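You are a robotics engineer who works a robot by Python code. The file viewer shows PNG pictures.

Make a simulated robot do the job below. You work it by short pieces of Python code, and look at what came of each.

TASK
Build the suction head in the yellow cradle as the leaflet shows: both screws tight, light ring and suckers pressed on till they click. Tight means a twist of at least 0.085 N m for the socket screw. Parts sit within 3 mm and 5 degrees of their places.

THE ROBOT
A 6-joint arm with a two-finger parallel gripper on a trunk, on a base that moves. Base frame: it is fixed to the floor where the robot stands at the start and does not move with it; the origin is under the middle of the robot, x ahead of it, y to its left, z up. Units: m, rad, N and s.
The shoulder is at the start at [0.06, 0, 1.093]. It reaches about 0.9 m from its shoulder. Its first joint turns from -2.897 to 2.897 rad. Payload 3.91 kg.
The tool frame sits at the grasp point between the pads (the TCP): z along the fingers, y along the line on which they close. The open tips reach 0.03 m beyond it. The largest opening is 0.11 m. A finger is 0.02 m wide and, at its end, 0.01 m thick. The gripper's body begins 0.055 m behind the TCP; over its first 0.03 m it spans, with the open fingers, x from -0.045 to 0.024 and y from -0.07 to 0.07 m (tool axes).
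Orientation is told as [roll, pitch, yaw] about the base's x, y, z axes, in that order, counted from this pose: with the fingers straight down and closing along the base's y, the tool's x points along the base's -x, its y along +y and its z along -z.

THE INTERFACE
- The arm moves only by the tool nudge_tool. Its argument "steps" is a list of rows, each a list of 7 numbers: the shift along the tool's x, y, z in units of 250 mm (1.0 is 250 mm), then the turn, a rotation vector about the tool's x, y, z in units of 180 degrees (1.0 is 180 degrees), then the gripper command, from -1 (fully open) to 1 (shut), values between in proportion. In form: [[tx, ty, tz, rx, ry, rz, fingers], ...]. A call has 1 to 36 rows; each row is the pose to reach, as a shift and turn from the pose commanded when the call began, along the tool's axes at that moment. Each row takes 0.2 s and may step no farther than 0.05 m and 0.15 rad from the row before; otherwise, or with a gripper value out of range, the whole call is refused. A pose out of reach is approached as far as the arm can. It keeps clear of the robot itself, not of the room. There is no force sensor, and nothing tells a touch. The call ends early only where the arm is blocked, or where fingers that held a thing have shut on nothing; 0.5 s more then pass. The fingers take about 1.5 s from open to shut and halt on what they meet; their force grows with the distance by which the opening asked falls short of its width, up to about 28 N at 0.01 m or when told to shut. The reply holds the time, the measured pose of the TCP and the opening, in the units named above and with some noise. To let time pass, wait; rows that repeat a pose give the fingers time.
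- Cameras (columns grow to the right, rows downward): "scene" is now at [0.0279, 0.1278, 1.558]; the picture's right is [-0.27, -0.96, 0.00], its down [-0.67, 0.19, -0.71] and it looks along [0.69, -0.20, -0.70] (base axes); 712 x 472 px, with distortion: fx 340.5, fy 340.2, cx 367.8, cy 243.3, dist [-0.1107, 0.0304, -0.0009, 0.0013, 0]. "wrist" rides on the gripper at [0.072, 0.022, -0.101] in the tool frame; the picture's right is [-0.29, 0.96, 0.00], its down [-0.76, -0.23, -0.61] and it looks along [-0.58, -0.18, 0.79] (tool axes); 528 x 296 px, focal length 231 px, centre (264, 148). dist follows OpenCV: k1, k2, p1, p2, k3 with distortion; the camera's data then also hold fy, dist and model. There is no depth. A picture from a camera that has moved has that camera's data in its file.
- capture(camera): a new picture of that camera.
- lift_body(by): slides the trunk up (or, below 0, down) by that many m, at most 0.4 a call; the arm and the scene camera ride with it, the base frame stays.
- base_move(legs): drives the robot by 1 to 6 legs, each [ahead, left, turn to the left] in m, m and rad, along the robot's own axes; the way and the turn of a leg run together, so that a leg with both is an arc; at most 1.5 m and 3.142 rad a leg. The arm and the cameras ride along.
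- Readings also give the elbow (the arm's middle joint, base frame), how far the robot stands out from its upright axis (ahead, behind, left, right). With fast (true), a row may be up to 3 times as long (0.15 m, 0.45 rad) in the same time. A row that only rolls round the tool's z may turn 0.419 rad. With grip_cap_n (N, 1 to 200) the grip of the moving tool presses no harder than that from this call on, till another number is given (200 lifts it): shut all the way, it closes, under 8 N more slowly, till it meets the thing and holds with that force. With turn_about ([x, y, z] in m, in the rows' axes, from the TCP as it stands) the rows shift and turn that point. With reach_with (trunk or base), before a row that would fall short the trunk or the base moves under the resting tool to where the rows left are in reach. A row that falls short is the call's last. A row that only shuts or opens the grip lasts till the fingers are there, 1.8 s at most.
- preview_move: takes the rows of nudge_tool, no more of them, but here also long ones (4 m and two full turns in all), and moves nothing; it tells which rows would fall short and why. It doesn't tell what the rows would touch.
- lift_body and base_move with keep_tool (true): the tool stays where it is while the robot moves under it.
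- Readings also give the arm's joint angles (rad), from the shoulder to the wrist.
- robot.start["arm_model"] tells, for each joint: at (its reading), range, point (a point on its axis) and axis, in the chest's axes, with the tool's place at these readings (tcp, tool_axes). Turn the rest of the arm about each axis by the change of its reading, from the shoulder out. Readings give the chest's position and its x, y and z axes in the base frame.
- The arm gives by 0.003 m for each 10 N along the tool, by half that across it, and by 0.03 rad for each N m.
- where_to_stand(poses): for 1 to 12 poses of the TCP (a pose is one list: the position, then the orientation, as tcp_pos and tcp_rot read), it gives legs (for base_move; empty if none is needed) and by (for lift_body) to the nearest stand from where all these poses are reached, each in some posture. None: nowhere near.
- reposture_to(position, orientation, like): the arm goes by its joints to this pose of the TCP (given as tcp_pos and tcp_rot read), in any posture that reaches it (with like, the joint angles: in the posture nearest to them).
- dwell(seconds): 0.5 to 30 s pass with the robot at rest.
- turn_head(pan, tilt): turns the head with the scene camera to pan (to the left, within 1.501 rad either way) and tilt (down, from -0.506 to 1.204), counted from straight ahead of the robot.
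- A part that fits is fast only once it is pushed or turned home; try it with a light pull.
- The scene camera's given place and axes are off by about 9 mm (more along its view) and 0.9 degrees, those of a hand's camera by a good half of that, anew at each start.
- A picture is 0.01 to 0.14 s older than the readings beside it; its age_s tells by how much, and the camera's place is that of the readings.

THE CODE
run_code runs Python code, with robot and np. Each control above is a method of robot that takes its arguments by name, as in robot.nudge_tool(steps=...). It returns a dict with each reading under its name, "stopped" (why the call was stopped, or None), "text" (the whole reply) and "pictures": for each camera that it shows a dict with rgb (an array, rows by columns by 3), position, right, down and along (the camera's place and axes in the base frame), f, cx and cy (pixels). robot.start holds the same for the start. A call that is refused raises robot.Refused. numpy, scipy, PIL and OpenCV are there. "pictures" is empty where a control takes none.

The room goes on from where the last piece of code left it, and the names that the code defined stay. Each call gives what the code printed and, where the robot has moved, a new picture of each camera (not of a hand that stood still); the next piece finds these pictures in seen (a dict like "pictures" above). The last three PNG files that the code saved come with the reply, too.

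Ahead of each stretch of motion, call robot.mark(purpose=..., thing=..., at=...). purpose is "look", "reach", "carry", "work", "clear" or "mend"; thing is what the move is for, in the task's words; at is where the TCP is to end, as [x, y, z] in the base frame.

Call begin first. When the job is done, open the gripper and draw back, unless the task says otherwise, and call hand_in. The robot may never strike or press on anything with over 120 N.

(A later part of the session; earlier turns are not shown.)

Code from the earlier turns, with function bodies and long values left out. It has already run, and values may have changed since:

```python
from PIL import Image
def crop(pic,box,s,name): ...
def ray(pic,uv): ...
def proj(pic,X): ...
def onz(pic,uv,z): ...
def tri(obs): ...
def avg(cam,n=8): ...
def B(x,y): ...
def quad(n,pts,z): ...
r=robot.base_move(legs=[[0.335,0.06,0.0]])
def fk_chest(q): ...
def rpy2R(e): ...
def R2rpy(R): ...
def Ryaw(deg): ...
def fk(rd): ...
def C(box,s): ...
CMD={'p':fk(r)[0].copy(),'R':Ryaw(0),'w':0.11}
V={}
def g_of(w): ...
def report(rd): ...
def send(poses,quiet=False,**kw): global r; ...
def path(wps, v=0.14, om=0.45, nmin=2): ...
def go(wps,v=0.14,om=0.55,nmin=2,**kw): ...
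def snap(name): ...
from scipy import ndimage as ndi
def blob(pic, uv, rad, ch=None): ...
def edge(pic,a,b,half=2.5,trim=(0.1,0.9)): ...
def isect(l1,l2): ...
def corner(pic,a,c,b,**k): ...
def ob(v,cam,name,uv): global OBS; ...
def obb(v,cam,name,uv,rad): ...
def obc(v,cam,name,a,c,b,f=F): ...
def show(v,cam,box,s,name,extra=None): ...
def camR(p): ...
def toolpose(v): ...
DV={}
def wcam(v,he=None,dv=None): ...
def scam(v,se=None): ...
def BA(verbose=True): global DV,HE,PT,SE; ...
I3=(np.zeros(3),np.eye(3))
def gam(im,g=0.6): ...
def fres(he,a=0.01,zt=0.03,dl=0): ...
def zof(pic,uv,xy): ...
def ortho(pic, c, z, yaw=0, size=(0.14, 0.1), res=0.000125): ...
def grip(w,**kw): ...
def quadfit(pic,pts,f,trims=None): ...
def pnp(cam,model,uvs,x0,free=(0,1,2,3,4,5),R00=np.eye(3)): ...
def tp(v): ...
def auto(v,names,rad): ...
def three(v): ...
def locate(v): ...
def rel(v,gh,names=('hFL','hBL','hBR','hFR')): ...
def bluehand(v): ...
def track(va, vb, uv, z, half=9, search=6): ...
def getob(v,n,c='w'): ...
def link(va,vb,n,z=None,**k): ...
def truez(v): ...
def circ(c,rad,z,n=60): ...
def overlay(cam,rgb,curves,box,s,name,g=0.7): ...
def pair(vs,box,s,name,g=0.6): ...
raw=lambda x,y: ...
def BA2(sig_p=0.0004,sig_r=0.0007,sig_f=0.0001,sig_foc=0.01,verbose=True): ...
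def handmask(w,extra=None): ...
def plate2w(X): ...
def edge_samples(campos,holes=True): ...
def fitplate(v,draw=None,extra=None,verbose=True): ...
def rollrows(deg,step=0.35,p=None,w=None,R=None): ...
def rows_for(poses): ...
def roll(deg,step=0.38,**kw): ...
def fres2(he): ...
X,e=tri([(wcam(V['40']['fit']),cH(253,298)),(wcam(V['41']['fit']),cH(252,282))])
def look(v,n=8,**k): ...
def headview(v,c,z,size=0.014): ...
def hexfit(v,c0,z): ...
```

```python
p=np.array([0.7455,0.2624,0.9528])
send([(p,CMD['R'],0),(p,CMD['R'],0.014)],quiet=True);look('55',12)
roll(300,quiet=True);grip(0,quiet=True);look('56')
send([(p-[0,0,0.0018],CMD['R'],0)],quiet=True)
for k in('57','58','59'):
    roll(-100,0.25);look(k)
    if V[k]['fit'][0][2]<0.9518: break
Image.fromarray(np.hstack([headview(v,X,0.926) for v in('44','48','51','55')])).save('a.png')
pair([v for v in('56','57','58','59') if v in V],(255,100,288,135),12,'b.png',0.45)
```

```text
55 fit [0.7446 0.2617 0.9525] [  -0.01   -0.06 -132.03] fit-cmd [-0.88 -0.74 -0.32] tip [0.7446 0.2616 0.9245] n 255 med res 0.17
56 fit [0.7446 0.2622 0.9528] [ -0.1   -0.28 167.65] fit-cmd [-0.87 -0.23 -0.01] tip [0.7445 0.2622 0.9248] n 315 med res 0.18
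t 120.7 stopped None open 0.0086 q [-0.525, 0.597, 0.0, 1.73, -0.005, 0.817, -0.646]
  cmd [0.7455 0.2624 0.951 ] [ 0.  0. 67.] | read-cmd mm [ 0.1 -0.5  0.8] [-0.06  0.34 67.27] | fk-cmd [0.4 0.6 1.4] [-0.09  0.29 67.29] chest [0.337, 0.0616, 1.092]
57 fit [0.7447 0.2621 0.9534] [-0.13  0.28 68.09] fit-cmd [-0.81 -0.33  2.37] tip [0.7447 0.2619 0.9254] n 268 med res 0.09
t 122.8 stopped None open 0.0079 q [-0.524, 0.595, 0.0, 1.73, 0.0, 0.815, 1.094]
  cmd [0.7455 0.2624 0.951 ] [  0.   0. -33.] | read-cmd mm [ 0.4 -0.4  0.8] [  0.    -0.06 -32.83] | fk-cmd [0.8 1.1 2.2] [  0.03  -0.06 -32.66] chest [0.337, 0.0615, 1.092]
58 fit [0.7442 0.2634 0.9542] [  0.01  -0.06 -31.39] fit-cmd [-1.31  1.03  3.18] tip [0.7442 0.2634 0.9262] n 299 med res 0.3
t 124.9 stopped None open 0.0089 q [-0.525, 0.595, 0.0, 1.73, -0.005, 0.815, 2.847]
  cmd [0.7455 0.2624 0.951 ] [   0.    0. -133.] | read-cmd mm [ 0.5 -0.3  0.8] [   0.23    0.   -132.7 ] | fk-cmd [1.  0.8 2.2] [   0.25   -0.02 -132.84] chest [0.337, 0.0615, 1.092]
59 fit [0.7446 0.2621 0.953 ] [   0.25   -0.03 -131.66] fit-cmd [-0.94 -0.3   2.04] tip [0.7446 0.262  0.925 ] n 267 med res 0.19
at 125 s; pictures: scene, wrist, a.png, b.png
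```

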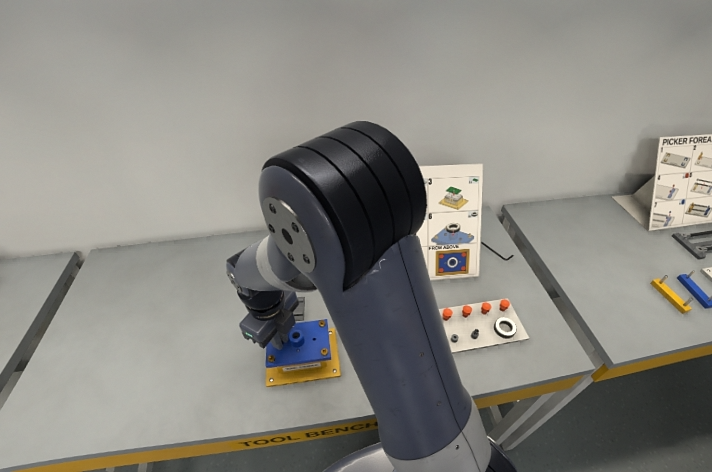

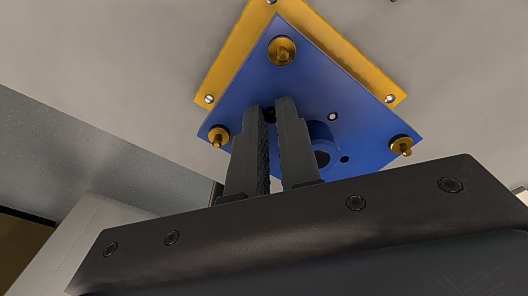

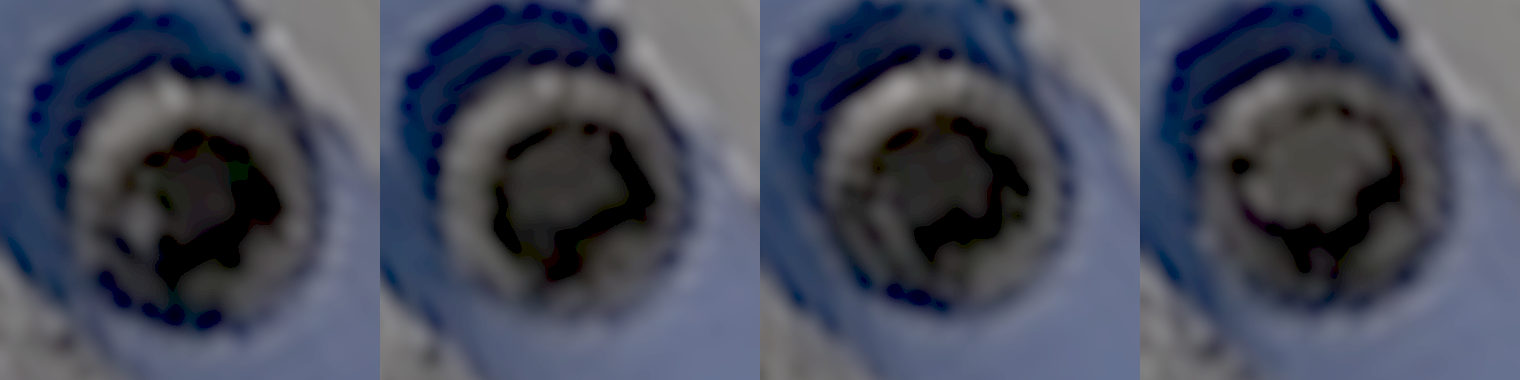

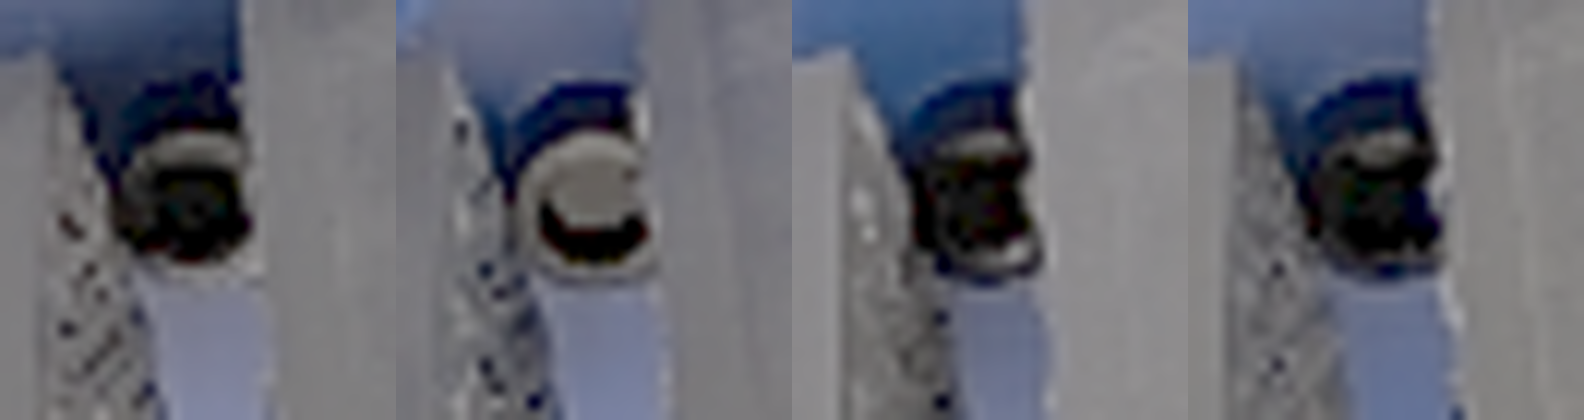

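```python
for v in ['33','34','35','38','39','42','43','45','46','47','49','50','52','53','54','56','57','58','59']:
    rd=V[v]['rd'];print(v,rd['opening'],'lag',round((np.degrees(R2rpy(toolpose(v)[1])[2]-R2rpy(V[v]['cmd']['R'])[2])+180)%360-180,2),end=' | ')
robot.mark(purpose='clear',thing='first screw',at=[0.7455,0.2624,1.0])
p=np.array([0.7455,0.2624,0.9528])
send([(p,CMD['R'],0),(p,CMD['R'],0.014)],quiet=True);look('60',12)
go([([0.7455,0.2626,0.985],None,0.014),([0.744,0.255,1.005],-126,0.018)],v=0.09);look('61')
Image.fromarray(np.hstack([headview(v,X,0.926) for v in('48','51','55','60')])).save('a.png')
crop(gam(V['61']['w']['rgb'],0.7),(180,0,400,150),5,'b.png')
```

```text
33 0.0089 lag -0.26 | 34 0.0087 lag 0.4 | 35 0.0087 lag 0.02 | 38 0.009 lag 0.25 | 39 0.0084 lag -0.19 | 42 0.0084 lag 0.29 | 43 0.0083 lag -0.19 | 45 0.0088 lag -0.14 | 46 0.0087 lag -0.16 | 47 0.0087 lag 0.0 | 49 0.0084 lag 0.11 | 50 0.0083 lag -0.01 | 52 0.0082 lag -0.12 | 53 0.0082 lag -0.13 | 54 0.0084 lag 0.27 | 56 0.0087 lag -0.09 | 57 0.0086 lag 0.33 | 58 0.0079 lag 0.27 | 59 0.0089 lag 0.21 | 60 fit [0.7439 0.2623 0.953 ] [   0.29   -0.09 -131.72] fit-cmd [-1.59 -0.14  0.17] tip [0.744  0.2621 0.925 ] n 271 med res 0.17
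t 126.9 stopped None open 0.0178 q [-0.51, 0.478, 0.0, 1.707, -0.002, 0.953, 2.705]
  cmd [0.744 0.255 1.005] [   0.    0. -126.] | read-cmd mm [0.5 0.2 0.4] [   0.23   -0.11 -125.71] | fk-cmd [1.  1.  0.7] [   0.2     0.09 -125.7 ] chest [0.337, 0.0616, 1.092]
61 fit [0.7428 0.2549 1.0057] [   0.18    0.02 -124.89] fit-cmd [-1.18 -0.14  0.69] tip [0.7429 0.2548 0.9777] n 304 med res 0.1
at 127 s; pictures: scene, wrist, a.png, b.png
```

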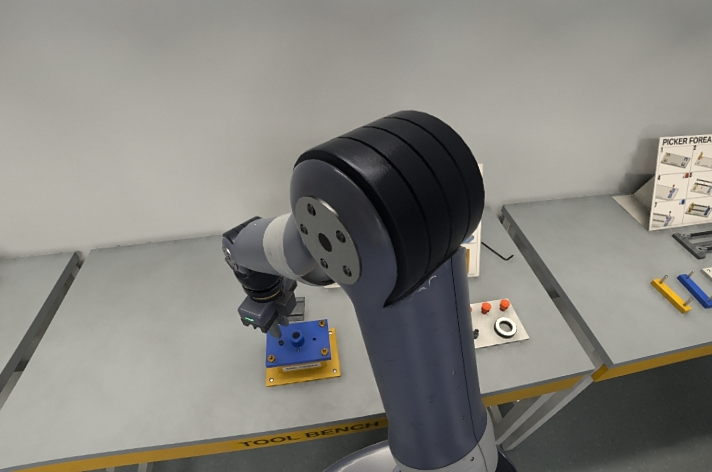

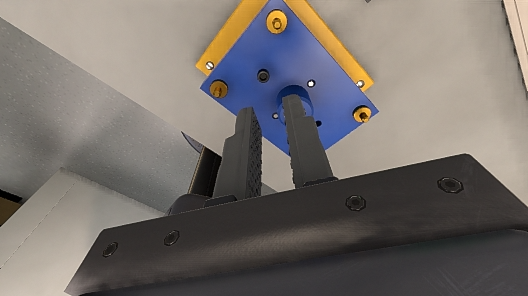

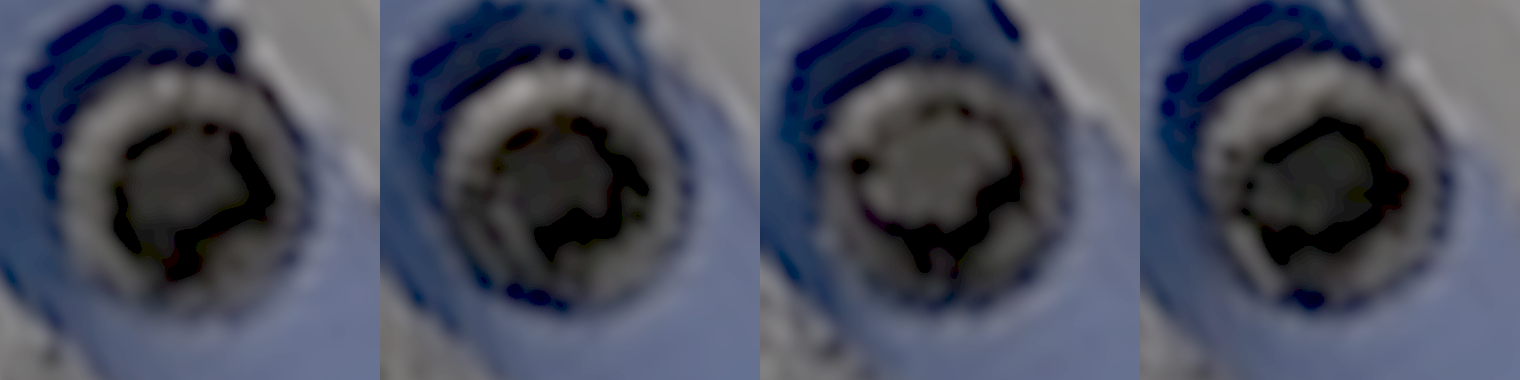

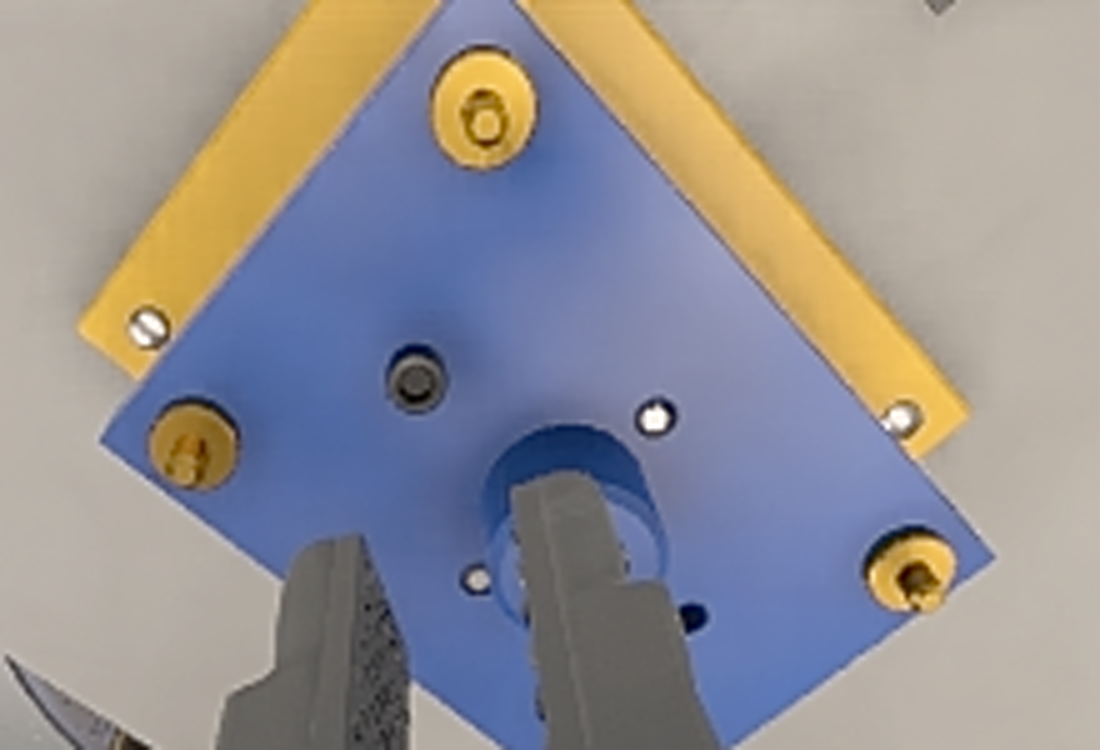

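```python
robot.mark(purpose='reach',thing='second screw',at=[0.6844,-0.1675,0.906])
go([([0.715,0.05,1.005],-48,0.022),([0.686,-0.155,0.965],26,0.026),([0.6842,-0.1680,0.925],35,0.026)],om=0.66);snap('62');three('62')
w=wcam('62');overlay(w,w['rgb'],[circ(PT['s2'],0.005,PT['s2'][2]-0.0005)],(220,60,330,150),10,'a.png')
p,R=tp('62');print(p+R@[0,0,0.03])
```

```text
t 132.2 stopped None open 0.0266 q [0.672, 0.597, 0.0, 1.861, 0.002, 0.688, -1.283]
  cmd [ 0.6842 -0.168   0.925 ] [ 0.  0. 35.] | read-cmd mm [ 0.1 -0.5  0.4] [ 0.23  0.   34.78] | fk-cmd [-0.5 -0.3  0.9] [ 0.27  0.01 34.92] chest [0.336, 0.0603, 1.0924]
fk [ 0.6837 -0.1683  0.9259] read [ 0.6843 -0.1685  0.9254] cam [ 0.6842 -0.1677  0.9277] cmd [ 0.6842 -0.168   0.925 ] scene z 1.558 elbow [0.5363, -0.0551, 1.4117] [-0.533, 0.057]
[ 0.684  -0.1681  0.8963]
at 132 s; pictures: scene, wrist, a.png
```

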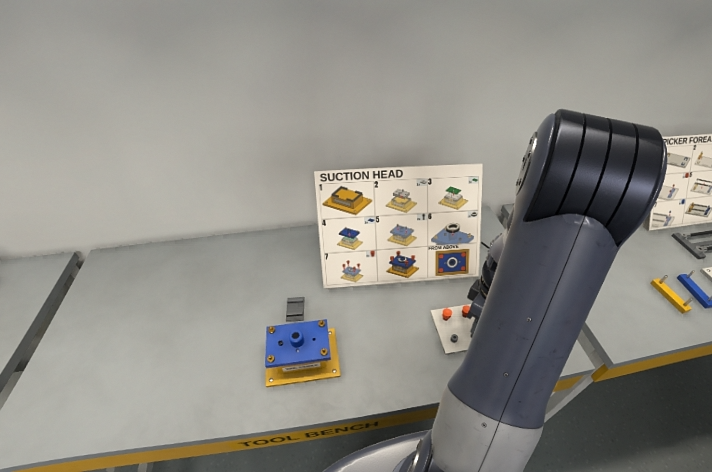

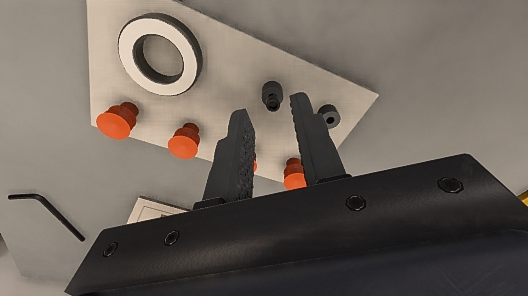

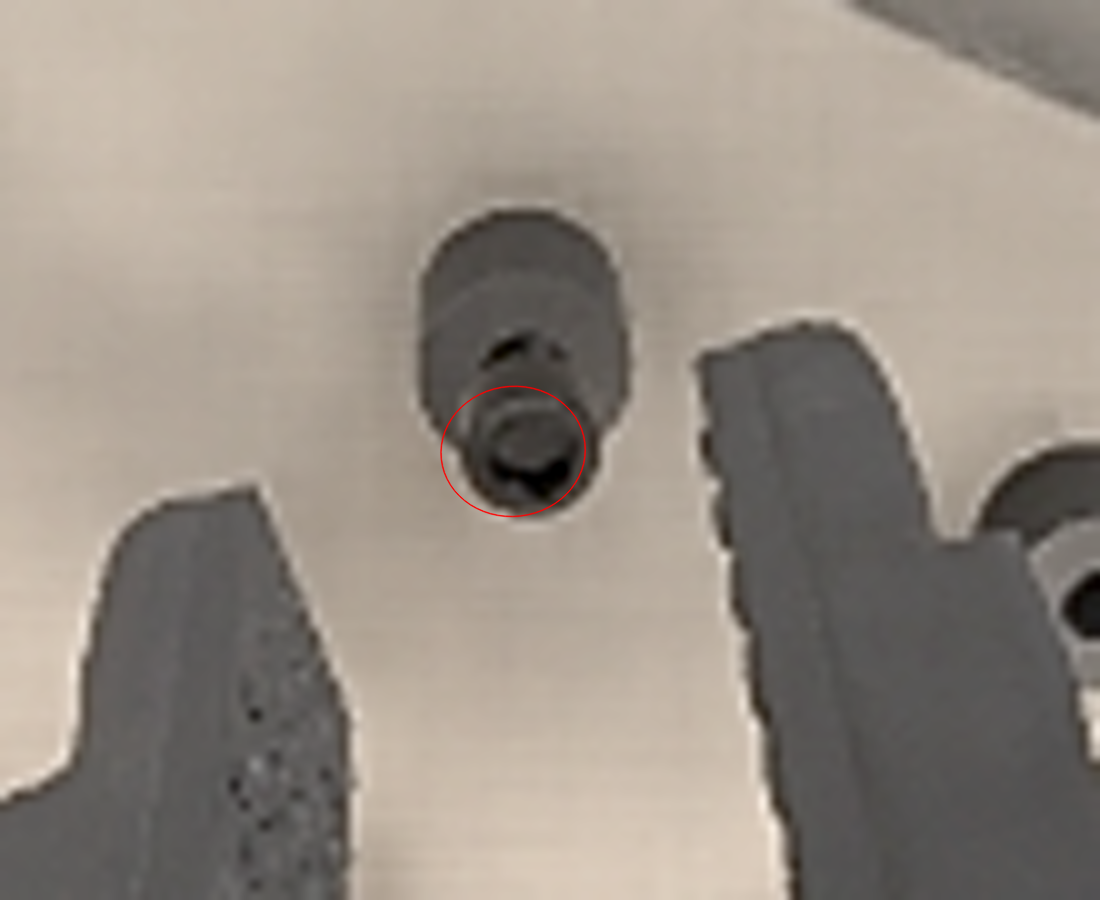

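```python
ob('62','w','s2',C((220,60),10)(530,454));obc('62','w','tFL',(200,10),(379,95),(340,149),f=raw)
ob('27','w','s1',C((220,70),10)(513,504));obc('27','w','tFL',(225,10),(330,91),(313,110),f=raw);ob('27','w','s2',(196,75.5))
BA(False);p,R=tp('62');tip=p+R@[0,0,0.03];t=onz(wcam('62'),getob('62','s2'),PT['s2'][2]);print(PT['s2'],t,tip,DV['62']*1e3)
tgt=CMD['p']+(t-tip);tgt[2]=0.9053
go([(tgt,35,None)],v=0.035);snap('63');three('63')
overlay(wcam(I3),V['63']['w']['rgb'],[circ([0,0],0.005,tp('63')[0][2]-0.8815)],(220,70,330,160),10,'a.png')
```

```text
HE mm/mrad [ 0.5743 -4.6313  1.4961 -9.2963 -2.3707  9.5572] sd [0.2248 0.1844 0.2508 1.1785 0.9565 0.7304]
SE [ 4.2492 -1.3516 -3.7803 -4.5132  0.2228 -8.3048]
rms 0.18720510523451867 [(('4', 'w', 'cBL'), array([ 0.8, -0.1])), (('0', 's', 'cBR'), array([0.9, 1.2])), (('3', 'w', 'eFL'), array([ 0.8, -0.2])), (('12', 'w', 'eFR'), array([0.5, 0.8])), (('27', 'w', 's2'), array([-0.4,  1. ]))]
[ 0.6839 -0.167   0.882 ] [ 0.6841 -0.167   0.882 ] [ 0.6843 -0.1685  0.8961] [ 0.292  -0.4781 -0.2401 -0.0608 -0.0963 -0.1915]
t 133.8 stopped None open 0.0266 q [0.668, 0.646, 0.0, 1.873, 0.002, 0.625, -1.278]
  cmd [ 0.684  -0.1664  0.9053] [ 0.  0. 35.] | read-cmd mm [-0.8 -0.8 -0.2] [ 0.23  0.   34.78] | fk-cmd [-0.7  0.2  0.4] [ 0.16 -0.01 34.86] chest [0.336, 0.0603, 1.0924]
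fk [ 0.6833 -0.1662  0.9057] read [ 0.6832 -0.1672  0.9051] cam [ 0.6835 -0.164   0.9055] cmd [ 0.684  -0.1664  0.9053] scene z 1.558 elbow [0.5466, -0.0627, 1.4003] [-0.533, 0.057]
at 134 s; pictures: scene, wrist, a.png
```

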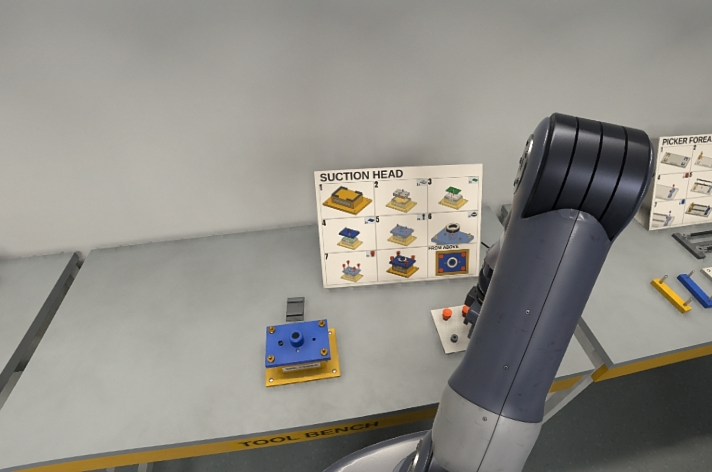

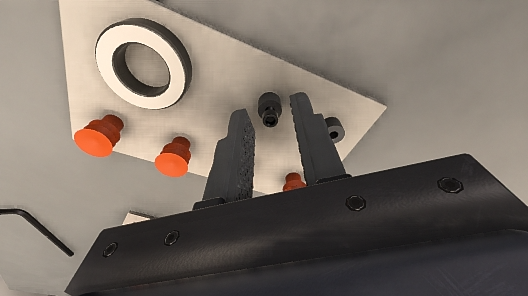

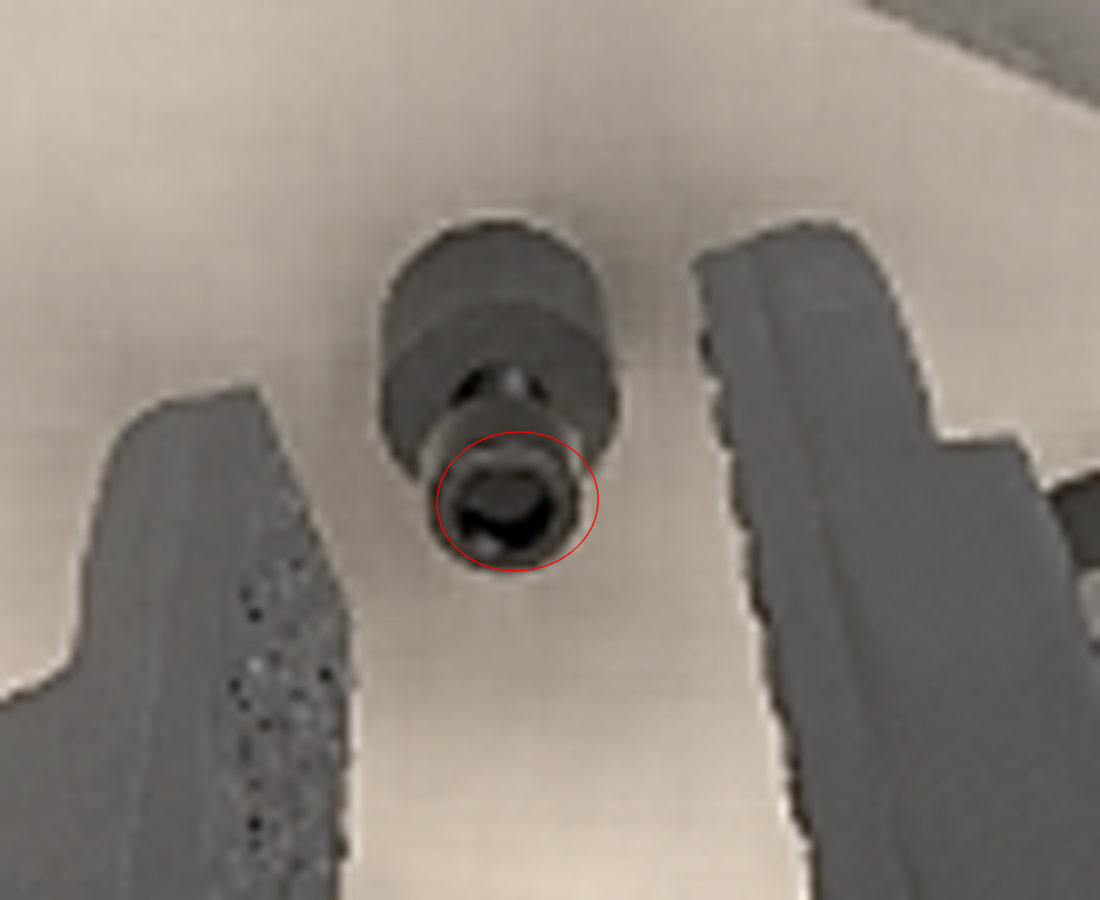

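```python
p=CMD['p']+CMD['R']@[0.0001,-0.0007,0]
send([(p,CMD['R'],0.02),(p,CMD['R'],0)]);snap('64')
assert 0.007<r['opening']<0.0105
robot.mark(purpose='carry',thing='second screw',at=[0.7388,0.1934,0.953])
go([(p+[0,0,0.03],35,None)],v=0.06);snap('65')
PC=np.array([0.7425,0.2284,0.920]);PYAW=-6.1;HL=plate2w([0,0.035,0])[0];HR=plate2w([0,-0.035,0])[0]
go([([0.69,-0.135,0.99],52,None),([0.715,0.03,1.02],115,None),([0.737,0.18,1.005],177,None),([0.7385,0.1930,0.974],183,None)],om=0.64);look('66');three('66');print(HR)
pair(['29','65','66'],(245,70,300,145),9,'a.png')
```

```text
t 134.8 stopped None open 0.0086 q [0.667, 0.648, 0.0, 1.869, 0.0, 0.628, -1.274]
  cmd [ 0.6843 -0.167   0.9053] [ 0.  0. 35.] | read-cmd mm [ 0.3 -0.4  0. ] [ 0.23  0.11 34.78] | fk-cmd [-0.2  0.4  0.3] [ 0.2   0.06 34.78] chest [0.336, 0.0603, 1.0924]
t 135.7 stopped None open 0.0085 q [0.667, 0.571, 0.0, 1.861, 0.0, 0.714, -1.276]
  cmd [ 0.6843 -0.167   0.9353] [ 0.  0. 35.] | read-cmd mm [1.3 0.4 0.6] [ 0.23  0.   34.78] | fk-cmd [-0.6  0.6  0.2] [ 0.24  0.08 34.89] chest [0.3359, 0.0603, 1.0924]
t 141.1 stopped None open 0.0085 q [-0.368, 0.478, 0.0, 1.836, 0.003, 0.827, -2.827]
  cmd [0.7385 0.193  0.974 ] [   0.    0. -177.] | read-cmd mm [0.8 0.2 1.2] [  -0.17   -0.17 -177.04] | fk-cmd [1.5 1.7 1.3] [  -0.08   -0.02 -177.06] chest [0.3371, 0.0619, 1.0928]
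66 fit [0.7383 0.1942 0.9745] [  -0.16   -0.07 -177.03] fit-cmd [-0.16  1.25  0.53] tip [0.7383 0.1943 0.9465] n 406 med res 0.14
fk [0.74   0.1947 0.9753] read [0.7393 0.1932 0.9752] cam [0.7381 0.1939 0.9746] cmd [0.7385 0.193  0.974 ] scene z 1.5579 elbow [0.5264, 0.1086, 1.4298] [-0.533, 0.057]
[0.7388 0.1936 0.92  ]
at 141 s; pictures: scene, wrist, a.png
```

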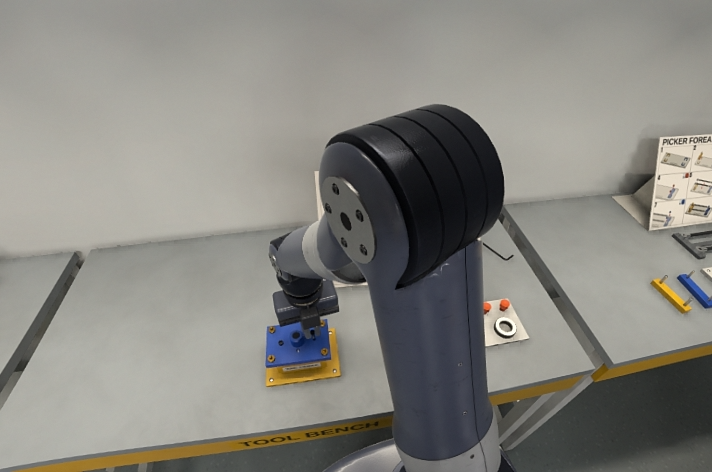

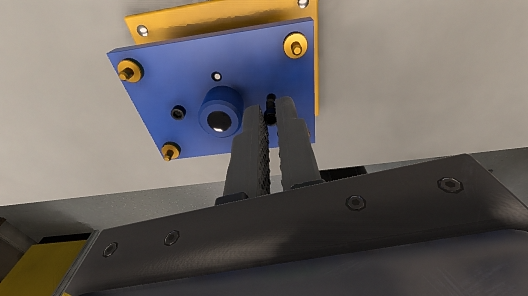

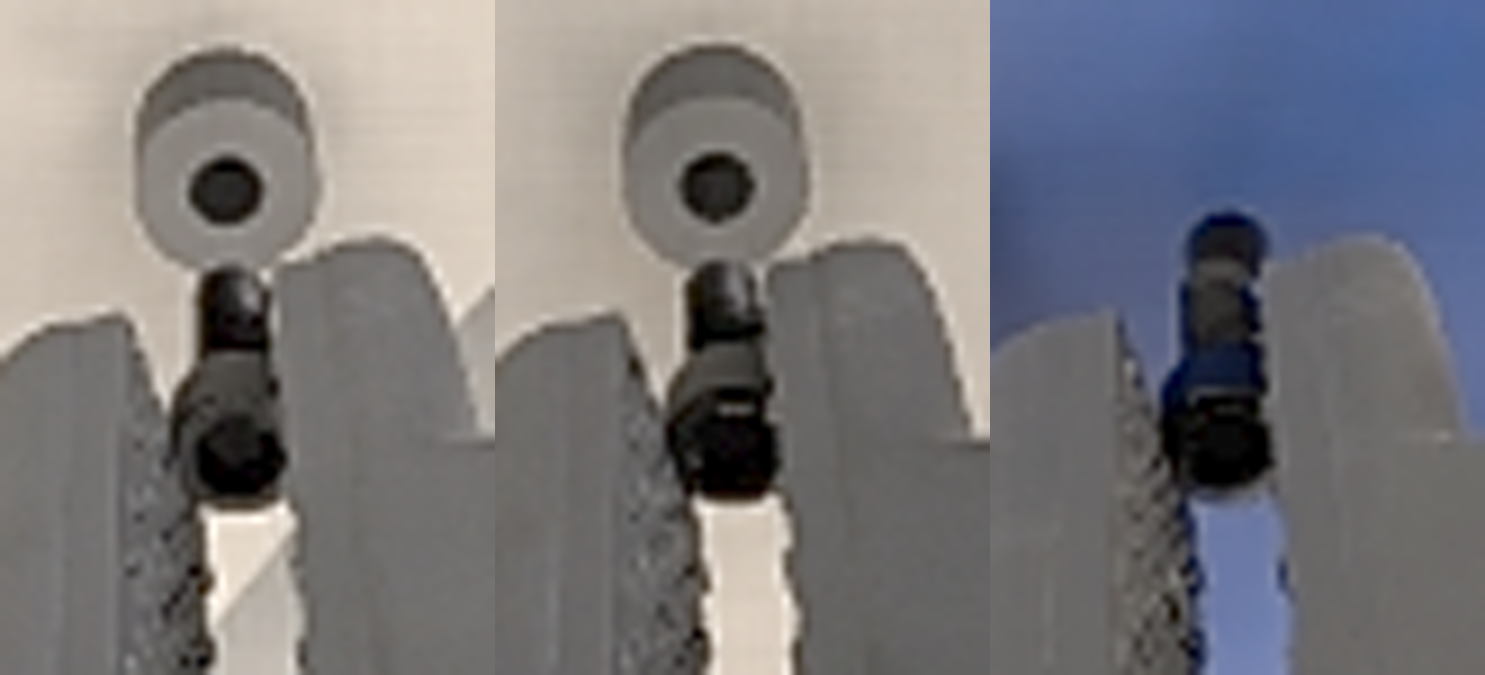

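```python
go([([0.7385,0.1921,0.968],183,None),([0.7385,0.1921,0.960],183,None)],v=0.02);p,R=look('67')
assert p[2]<0.9615
go([([0.7385,0.1921,0.951],183,None)],v=0.015);p,R=look('68')
pair(['66','67','68'],(245,70,300,145),9,'a.png',0.45)
assert p[2]<0.954
robot.mark(purpose='work',thing='second screw',at=[0.7388,0.1934,0.952])
roll(-325,0.3);look('69')
```

```text
t 142.2 stopped None open 0.0085 q [-0.365, 0.508, 0.0, 1.848, 0.003, 0.785, -2.833]
  cmd [0.7385 0.1921 0.96  ] [   0.    0. -177.] | read-cmd mm [ 1.2 -0.8  1.3] [  -0.17   -0.17 -177.04] | fk-cmd [1.3 1.3 1.5] [  -0.08   -0.02 -176.89] chest [0.3371, 0.0619, 1.0928]
67 fit [0.7388 0.1924 0.9613] [  -0.12   -0.07 -176.97] fit-cmd [0.26 0.29 1.34] tip [0.7387 0.1925 0.9333] n 400 med res 0.19
t 143.2 stopped None open 0.0087 q [-0.365, 0.527, 0.0, 1.852, 0.003, 0.763, -2.831]
  cmd [0.7385 0.1921 0.951 ] [   0.    0. -177.] | read-cmd mm [0.1 0.4 2.3] [  -0.17   -0.17 -177.04] | fk-cmd [1.2 1.3 2.9] [  -0.06   -0.07 -177.01] chest [0.3369, 0.0619, 1.0929]
68 fit [0.7377 0.1931 0.9534] [  -0.14   -0.1  -177.39] fit-cmd [-0.76  1.02  2.41] tip [0.7377 0.1932 0.9254] n 401 med res 0.19
t 147.9 stopped None open 0.0087 q [-0.365, 0.527, 0.0, 1.854, 0.002, 0.759, 2.845]
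  cmd [0.7385 0.1921 0.951 ] [   0.    0. -142.] | read-cmd mm [1.5 0.3 1.1] [   0.      0.   -142.04] | fk-cmd [1.3 1.2 2.3] [  -0.02    0.07 -142.18] chest [0.3371, 0.0619, 1.0928]
69 fit [0.738  0.193  0.9524] [  -0.12   -0.1  -142.39] fit-cmd [-0.5   0.85  1.4 ] tip [0.7379 0.193  0.9244] n 311 med res 0.12
at 148 s; pictures: scene, wrist, a.png
```

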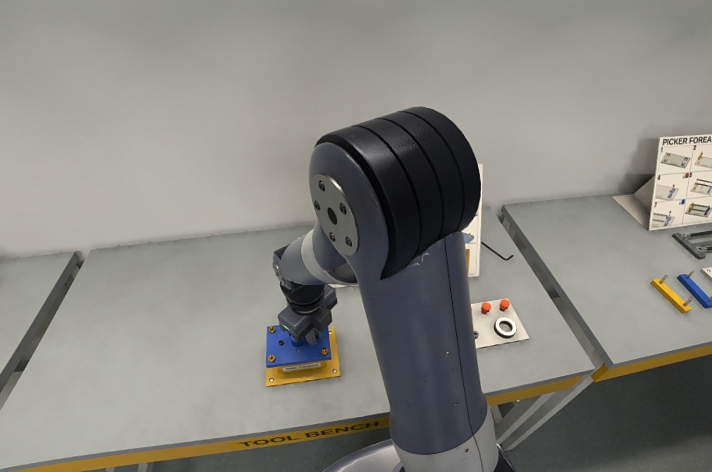

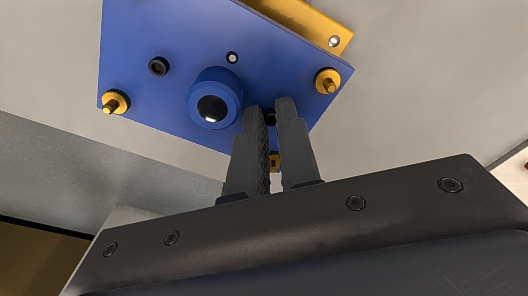

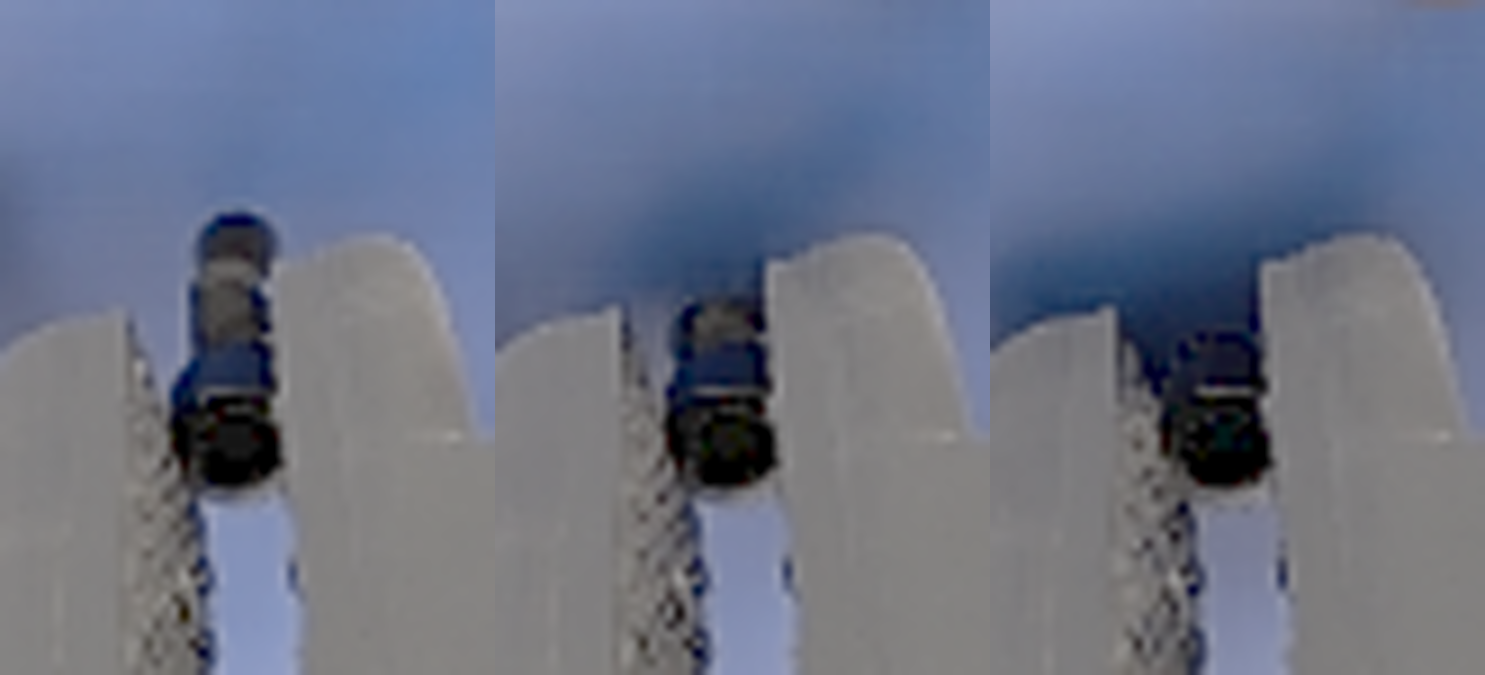

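```python
for a,b,c in(('70','71','72'),('73','74','75')):
    grip(0.014,quiet=True);p,R=look(a)
    assert p[2]>0.9512 and r['opening']<0.015
    roll(325,quiet=True);grip(0,quiet=True);look(b);print(r['opening'])
    roll(-325,0.33);look(c)
pair(['70','73','75'],(255,100,288,135),15,'a.png',0.45)
```

```text
70 fit [0.7382 0.1932 0.9513] [  -0.13   -0.15 -142.09] fit-cmd [-0.26  1.06  0.28] tip [0.7381 0.1932 0.9233] n 306 med res 0.14
71 fit [0.7376 0.1931 0.9518] [  -0.2    -0.25 -177.14] fit-cmd [-0.92  1.04  0.81] tip [0.7375 0.1932 0.9238] n 402 med res 0.1
0.0088
t 157.3 stopped None open 0.0088 q [-0.365, 0.531, 0.0, 1.855, 0.005, 0.757, 2.843]
  cmd [0.7385 0.1921 0.951 ] [   0.    0. -142.] | read-cmd mm [ 0.7 -0.2  0.3] [  -0.23   -0.17 -142.32] | fk-cmd [0.5 1.5 0.6] [  -0.17   -0.06 -142.18] chest [0.337, 0.0621, 1.0928]
72 fit [0.7379 0.1928 0.9509] [  -0.24   -0.18 -142.23] fit-cmd [-0.6   0.7  -0.08] tip [0.7378 0.1928 0.9229] n 309 med res 0.14
73 fit [0.7382 0.1925 0.9515] [  -0.21   -0.26 -142.53] fit-cmd [-0.29  0.37  0.53] tip [0.7381 0.1925 0.9235] n 305 med res 0.17
74 fit [0.7383 0.1931 0.9516] [  -0.11   -0.1  -177.14] fit-cmd [-0.22  1.02  0.57] tip [0.7382 0.1932 0.9236] n 399 med res 0.12
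0.0087
t 166.3 stopped None open 0.0087 q [-0.367, 0.532, 0.0, 1.854, 0.0, 0.756, 2.848]
  cmd [0.7385 0.1921 0.951 ] [   0.    0. -142.] | read-cmd mm [ 1.3  1.3 -0.9] [  -0.06   -0.17 -142.21] | fk-cmd [1.2 1.6 0.4] [   0.02   -0.07 -142.15] chest [0.3372, 0.062, 1.0928]
75 fit [0.7385 0.1935 0.9508] [  -0.03   -0.14 -141.87] fit-cmd [ 0.04  1.36 -0.22] tip [0.7385 0.1934 0.9228] n 314 med res 0.16
at 166 s; pictures: scene, wrist, a.png
```

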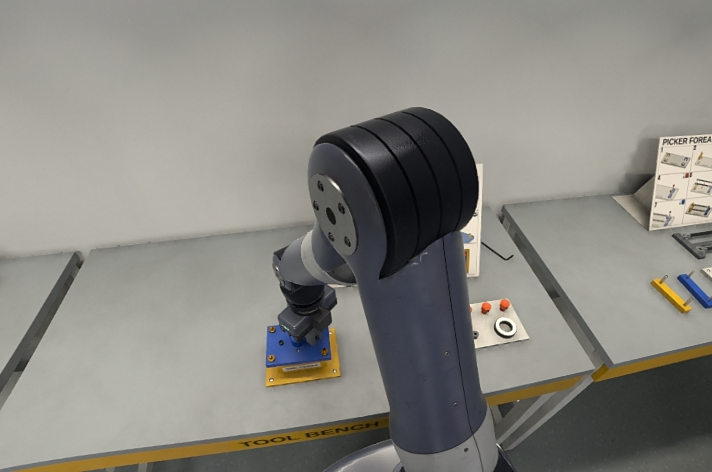

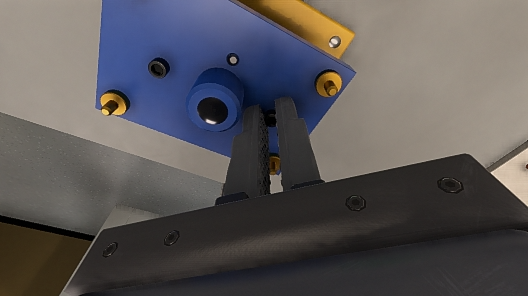

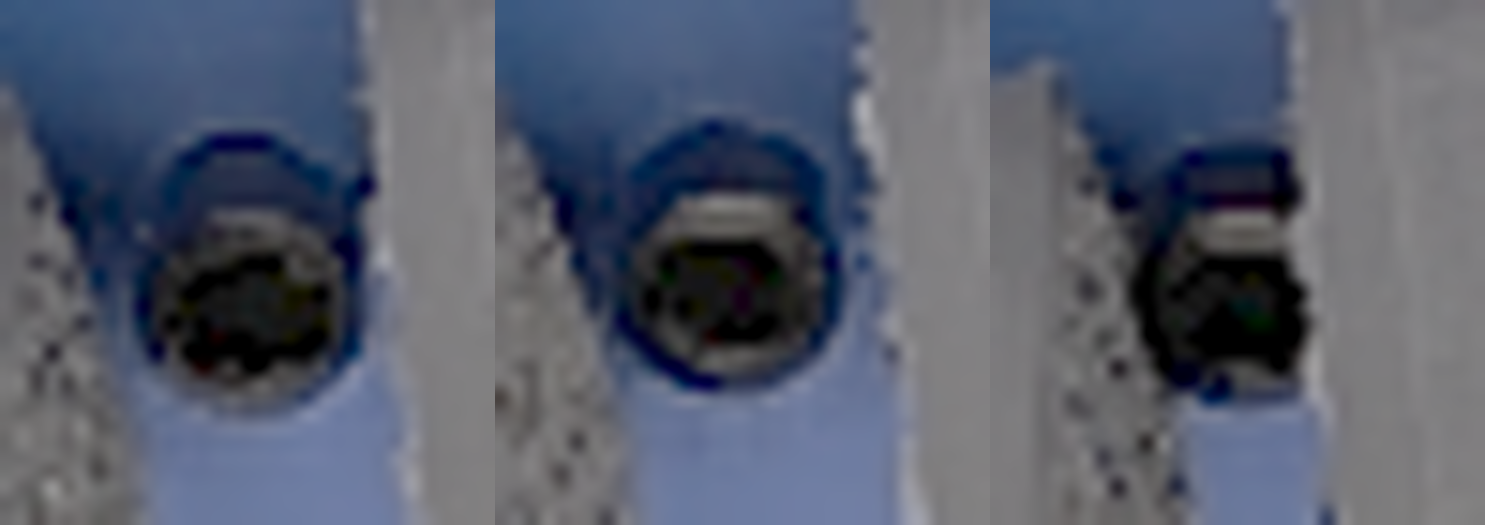

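```python
def lag(v): return round((np.degrees(R2rpy(toolpose(v)[1])[2]-R2rpy(V[v]['cmd']['R'])[2])+180)%360-180,2)
p=np.array([0.7385,0.1921,0.9515])
send([(CMD['p'],CMD['R'],0.014),(p,CMD['R'],0.014)],quiet=True);look('76',12)
roll(325,quiet=True);grip(0,quiet=True);look('77');print(r['opening'])
for k,d in(('78',-165),('79',-80),('80',-80)):
    roll(d,0.3,quiet=True);look(k);print('   opening',r['opening'],'lag',lag(k))
pair(['77','78','79','80'],(255,100,288,135),12,'a.png',0.45)
```

```text
76 fit [0.738  0.1931 0.9517] [  -0.04   -0.2  -141.88] fit-cmd [-0.51  1.04  0.21] tip [0.7379 0.1931 0.9237] n 307 med res 0.13
77 fit [0.7375 0.1933 0.9518] [   0.19   -0.04 -176.9 ] fit-cmd [-0.97  1.19  0.28] tip [0.7375 0.1932 0.9238] n 398 med res 0.1
0.0088
78 fit [0.7392 0.1933 0.9513] [-0.04 -0.2  18.03] fit-cmd [ 0.74  1.21 -0.21] tip [0.7393 0.1933 0.9233] n 349 med res 0.11
   opening 0.0088 lag -0.08
79 fit [0.7387 0.1929 0.9513] [ -0.09  -0.21 -61.84] fit-cmd [ 0.21  0.83 -0.16] tip [0.7387 0.1928 0.9233] n 255 med res 0.1
   opening 0.0088 lag -0.03
80 fit [0.7379 0.1928 0.9509] [  -0.17   -0.1  -142.41] fit-cmd [-0.62  0.74 -0.63] tip [0.7378 0.1929 0.9229] n 310 med res 0.12
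   opening 0.0088 lag -0.18
at 178 s; pictures: scene, wrist, a.png
```

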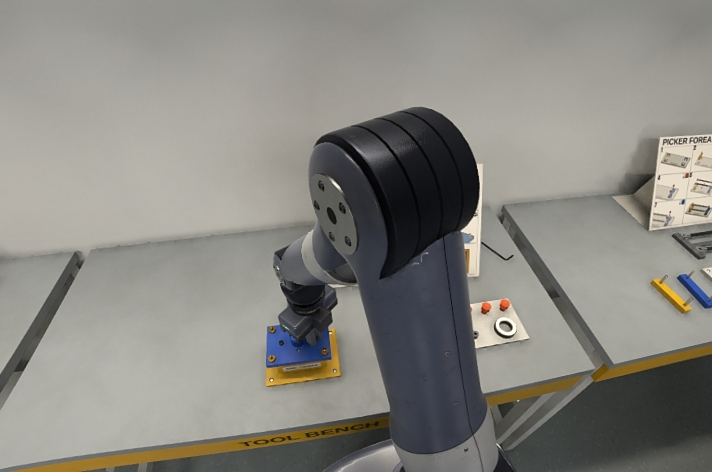

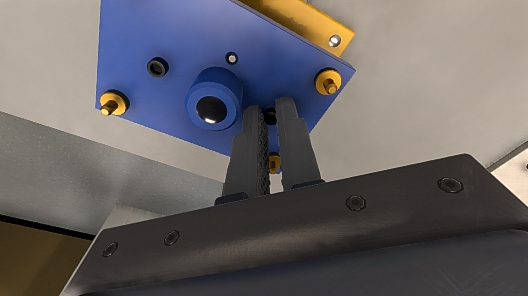

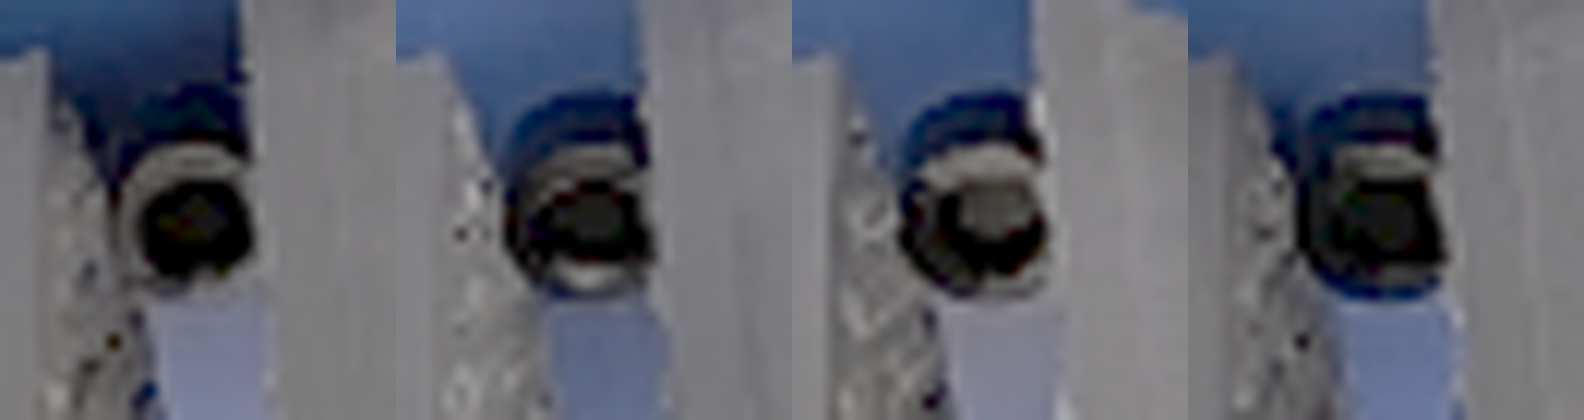

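```python
p=np.array([0.7385,0.1921,0.9516])
send([(CMD['p'],CMD['R'],0.014)],quiet=True);look('81',12)
roll(325,quiet=True);grip(0,quiet=True);look('82');print(r['opening'])
for k,d in(('83',-85),('84',-80),('85',-80),('86',-80)):
    roll(d,0.3,quiet=True);look(k);print('   opening',r['opening'],'lag',lag(k))
pair(['83','84','85','86'],(255,100,288,135),12,'a.png',0.45)
```

```text
81 fit [0.7382 0.1925 0.9514] [  -0.14   -0.15 -142.51] fit-cmd [-0.29  0.42 -0.06] tip [0.7381 0.1925 0.9234] n 305 med res 0.14
82 fit [0.7381 0.1933 0.9518] [   0.18   -0.34 -177.09] fit-cmd [-0.42  1.22  0.28] tip [0.7379 0.1932 0.9238] n 397 med res 0.11
0.0087
83 fit [0.7385 0.1938 0.9518] [ 0.02  0.09 97.58] fit-cmd [-0.01  1.69  0.32] tip [0.7385 0.1937 0.9238] n 249 med res 0.1
   opening 0.0086 lag -0.18
84 fit [0.7387 0.1931 0.9513] [-0.07  0.16 18.62] fit-cmd [ 0.19  1.04 -0.16] tip [0.7386 0.1931 0.9233] n 347 med res 0.2
   opening 0.0088 lag 0.22
85 fit [0.7387 0.1932 0.952 ] [ -0.28  -0.03 -61.66] fit-cmd [0.16 1.07 0.51] tip [0.7386 0.1931 0.924 ] n 255 med res 0.1
   opening 0.0088 lag -0.19
86 fit [0.7383 0.1931 0.952 ] [  -0.27   -0.24 -141.68] fit-cmd [-0.24  1.05  0.48] tip [0.7381 0.1932 0.924 ] n 311 med res 0.18
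   opening 0.0084 lag -0.13
at 190 s; pictures: scene, wrist, a.png
```

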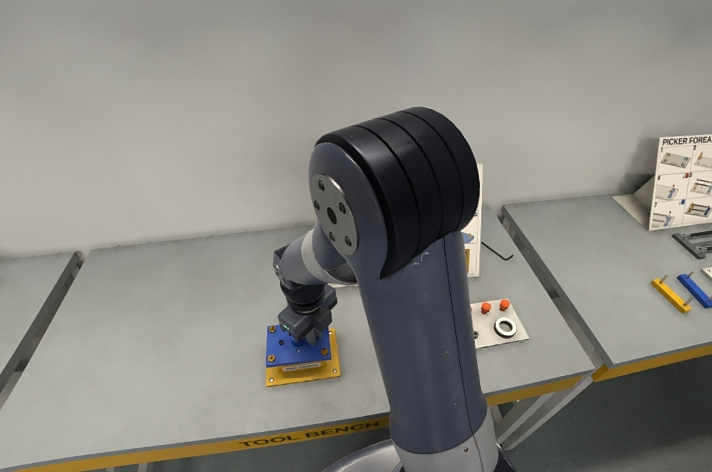

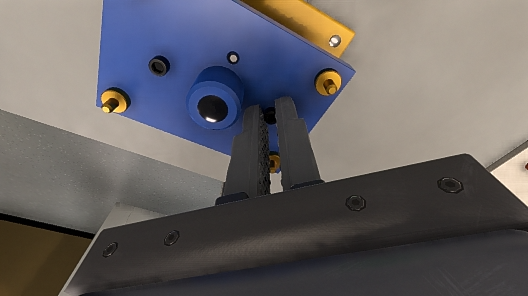

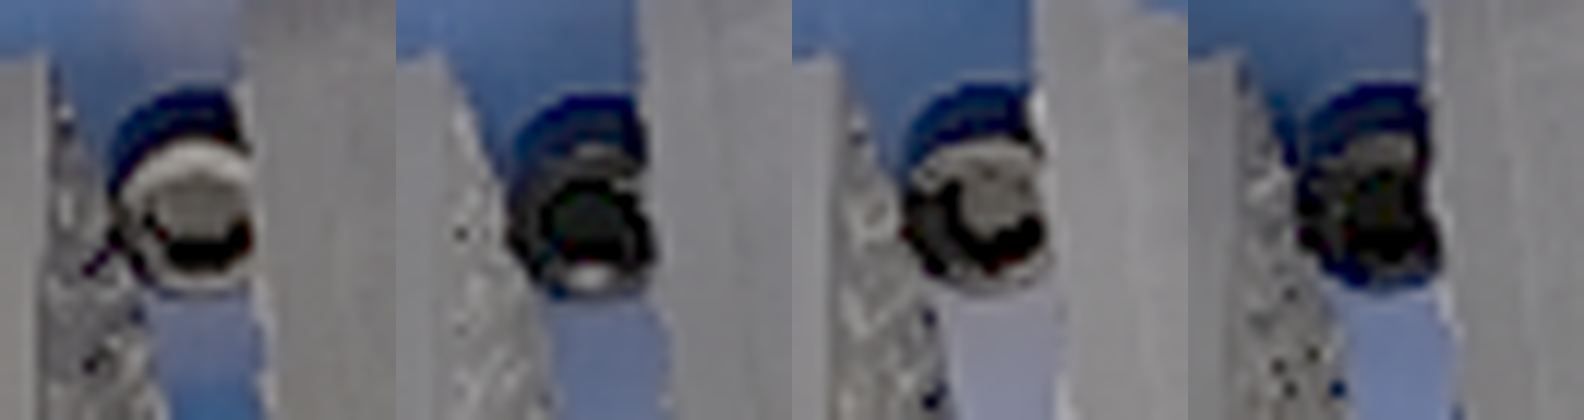

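```python
p=CMD['p'].copy()
go([(p+[0,0,0.003],None,None)],v=0.008);look('87');three('86');three('87')
go([(p+[0,0,0.0003],None,None)],v=0.008);look('88')
pair(['86','87','88'],(255,100,288,135),15,'a.png',0.45)
pair(['86','87'],(240,0,380,140),5,'b.png',0.7)
```

```text
t 190.2 stopped None open 0.0084 q [-0.365, 0.527, 0.0, 1.852, 0.003, 0.764, 2.841]
  cmd [0.7385 0.1921 0.9545] [   0.    0. -142.] | read-cmd mm [ 1.3  1.2 -2. ] [  -0.23   -0.23 -142.15] | fk-cmd [ 1.4  1.5 -1. ] [  -0.11   -0.1  -141.99] chest [0.3373, 0.0622, 1.0927]
87 fit [0.7382 0.1929 0.952 ] [  -0.58    0.11 -142.13] fit-cmd [-0.28  0.82 -2.46] tip [0.7381 0.1932 0.924 ] n 312 med res 0.17
fk [0.7391 0.1936 0.9524] read [0.7389 0.1929 0.951 ] cam [0.7371 0.1919 0.9521] cmd [0.7385 0.1921 0.9515] scene z 1.5579 elbow [0.5448, 0.1175, 1.4194] [-0.533, 0.057]
fk [0.7399 0.1936 0.9535] read [0.7398 0.1933 0.9525] cam [0.7378 0.1924 0.9522] cmd [0.7385 0.1921 0.9545] scene z 1.5577 elbow [0.5462, 0.1143, 1.4225] [-0.533, 0.057]
t 190.8 stopped None open 0.0084 q [-0.365, 0.529, 0.0, 1.854, 0.005, 0.761, 2.841]
  cmd [0.7385 0.1921 0.9518] [   0.    0. -142.] | read-cmd mm [-0.6  0.8  0.4] [  -0.23   -0.11 -142.27] | fk-cmd [0.6 1.2 0.8] [  -0.2    -0.12 -142.08] chest [0.3372, 0.0618, 1.0929]
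88 fit [0.7382 0.1931 0.9521] [  -0.29   -0.13 -142.08] fit-cmd [-0.28  1.04  0.25] tip [0.7381 0.1932 0.9241] n 312 med res 0.14
at 191 s; pictures: scene, wrist, a.png, b.png
```

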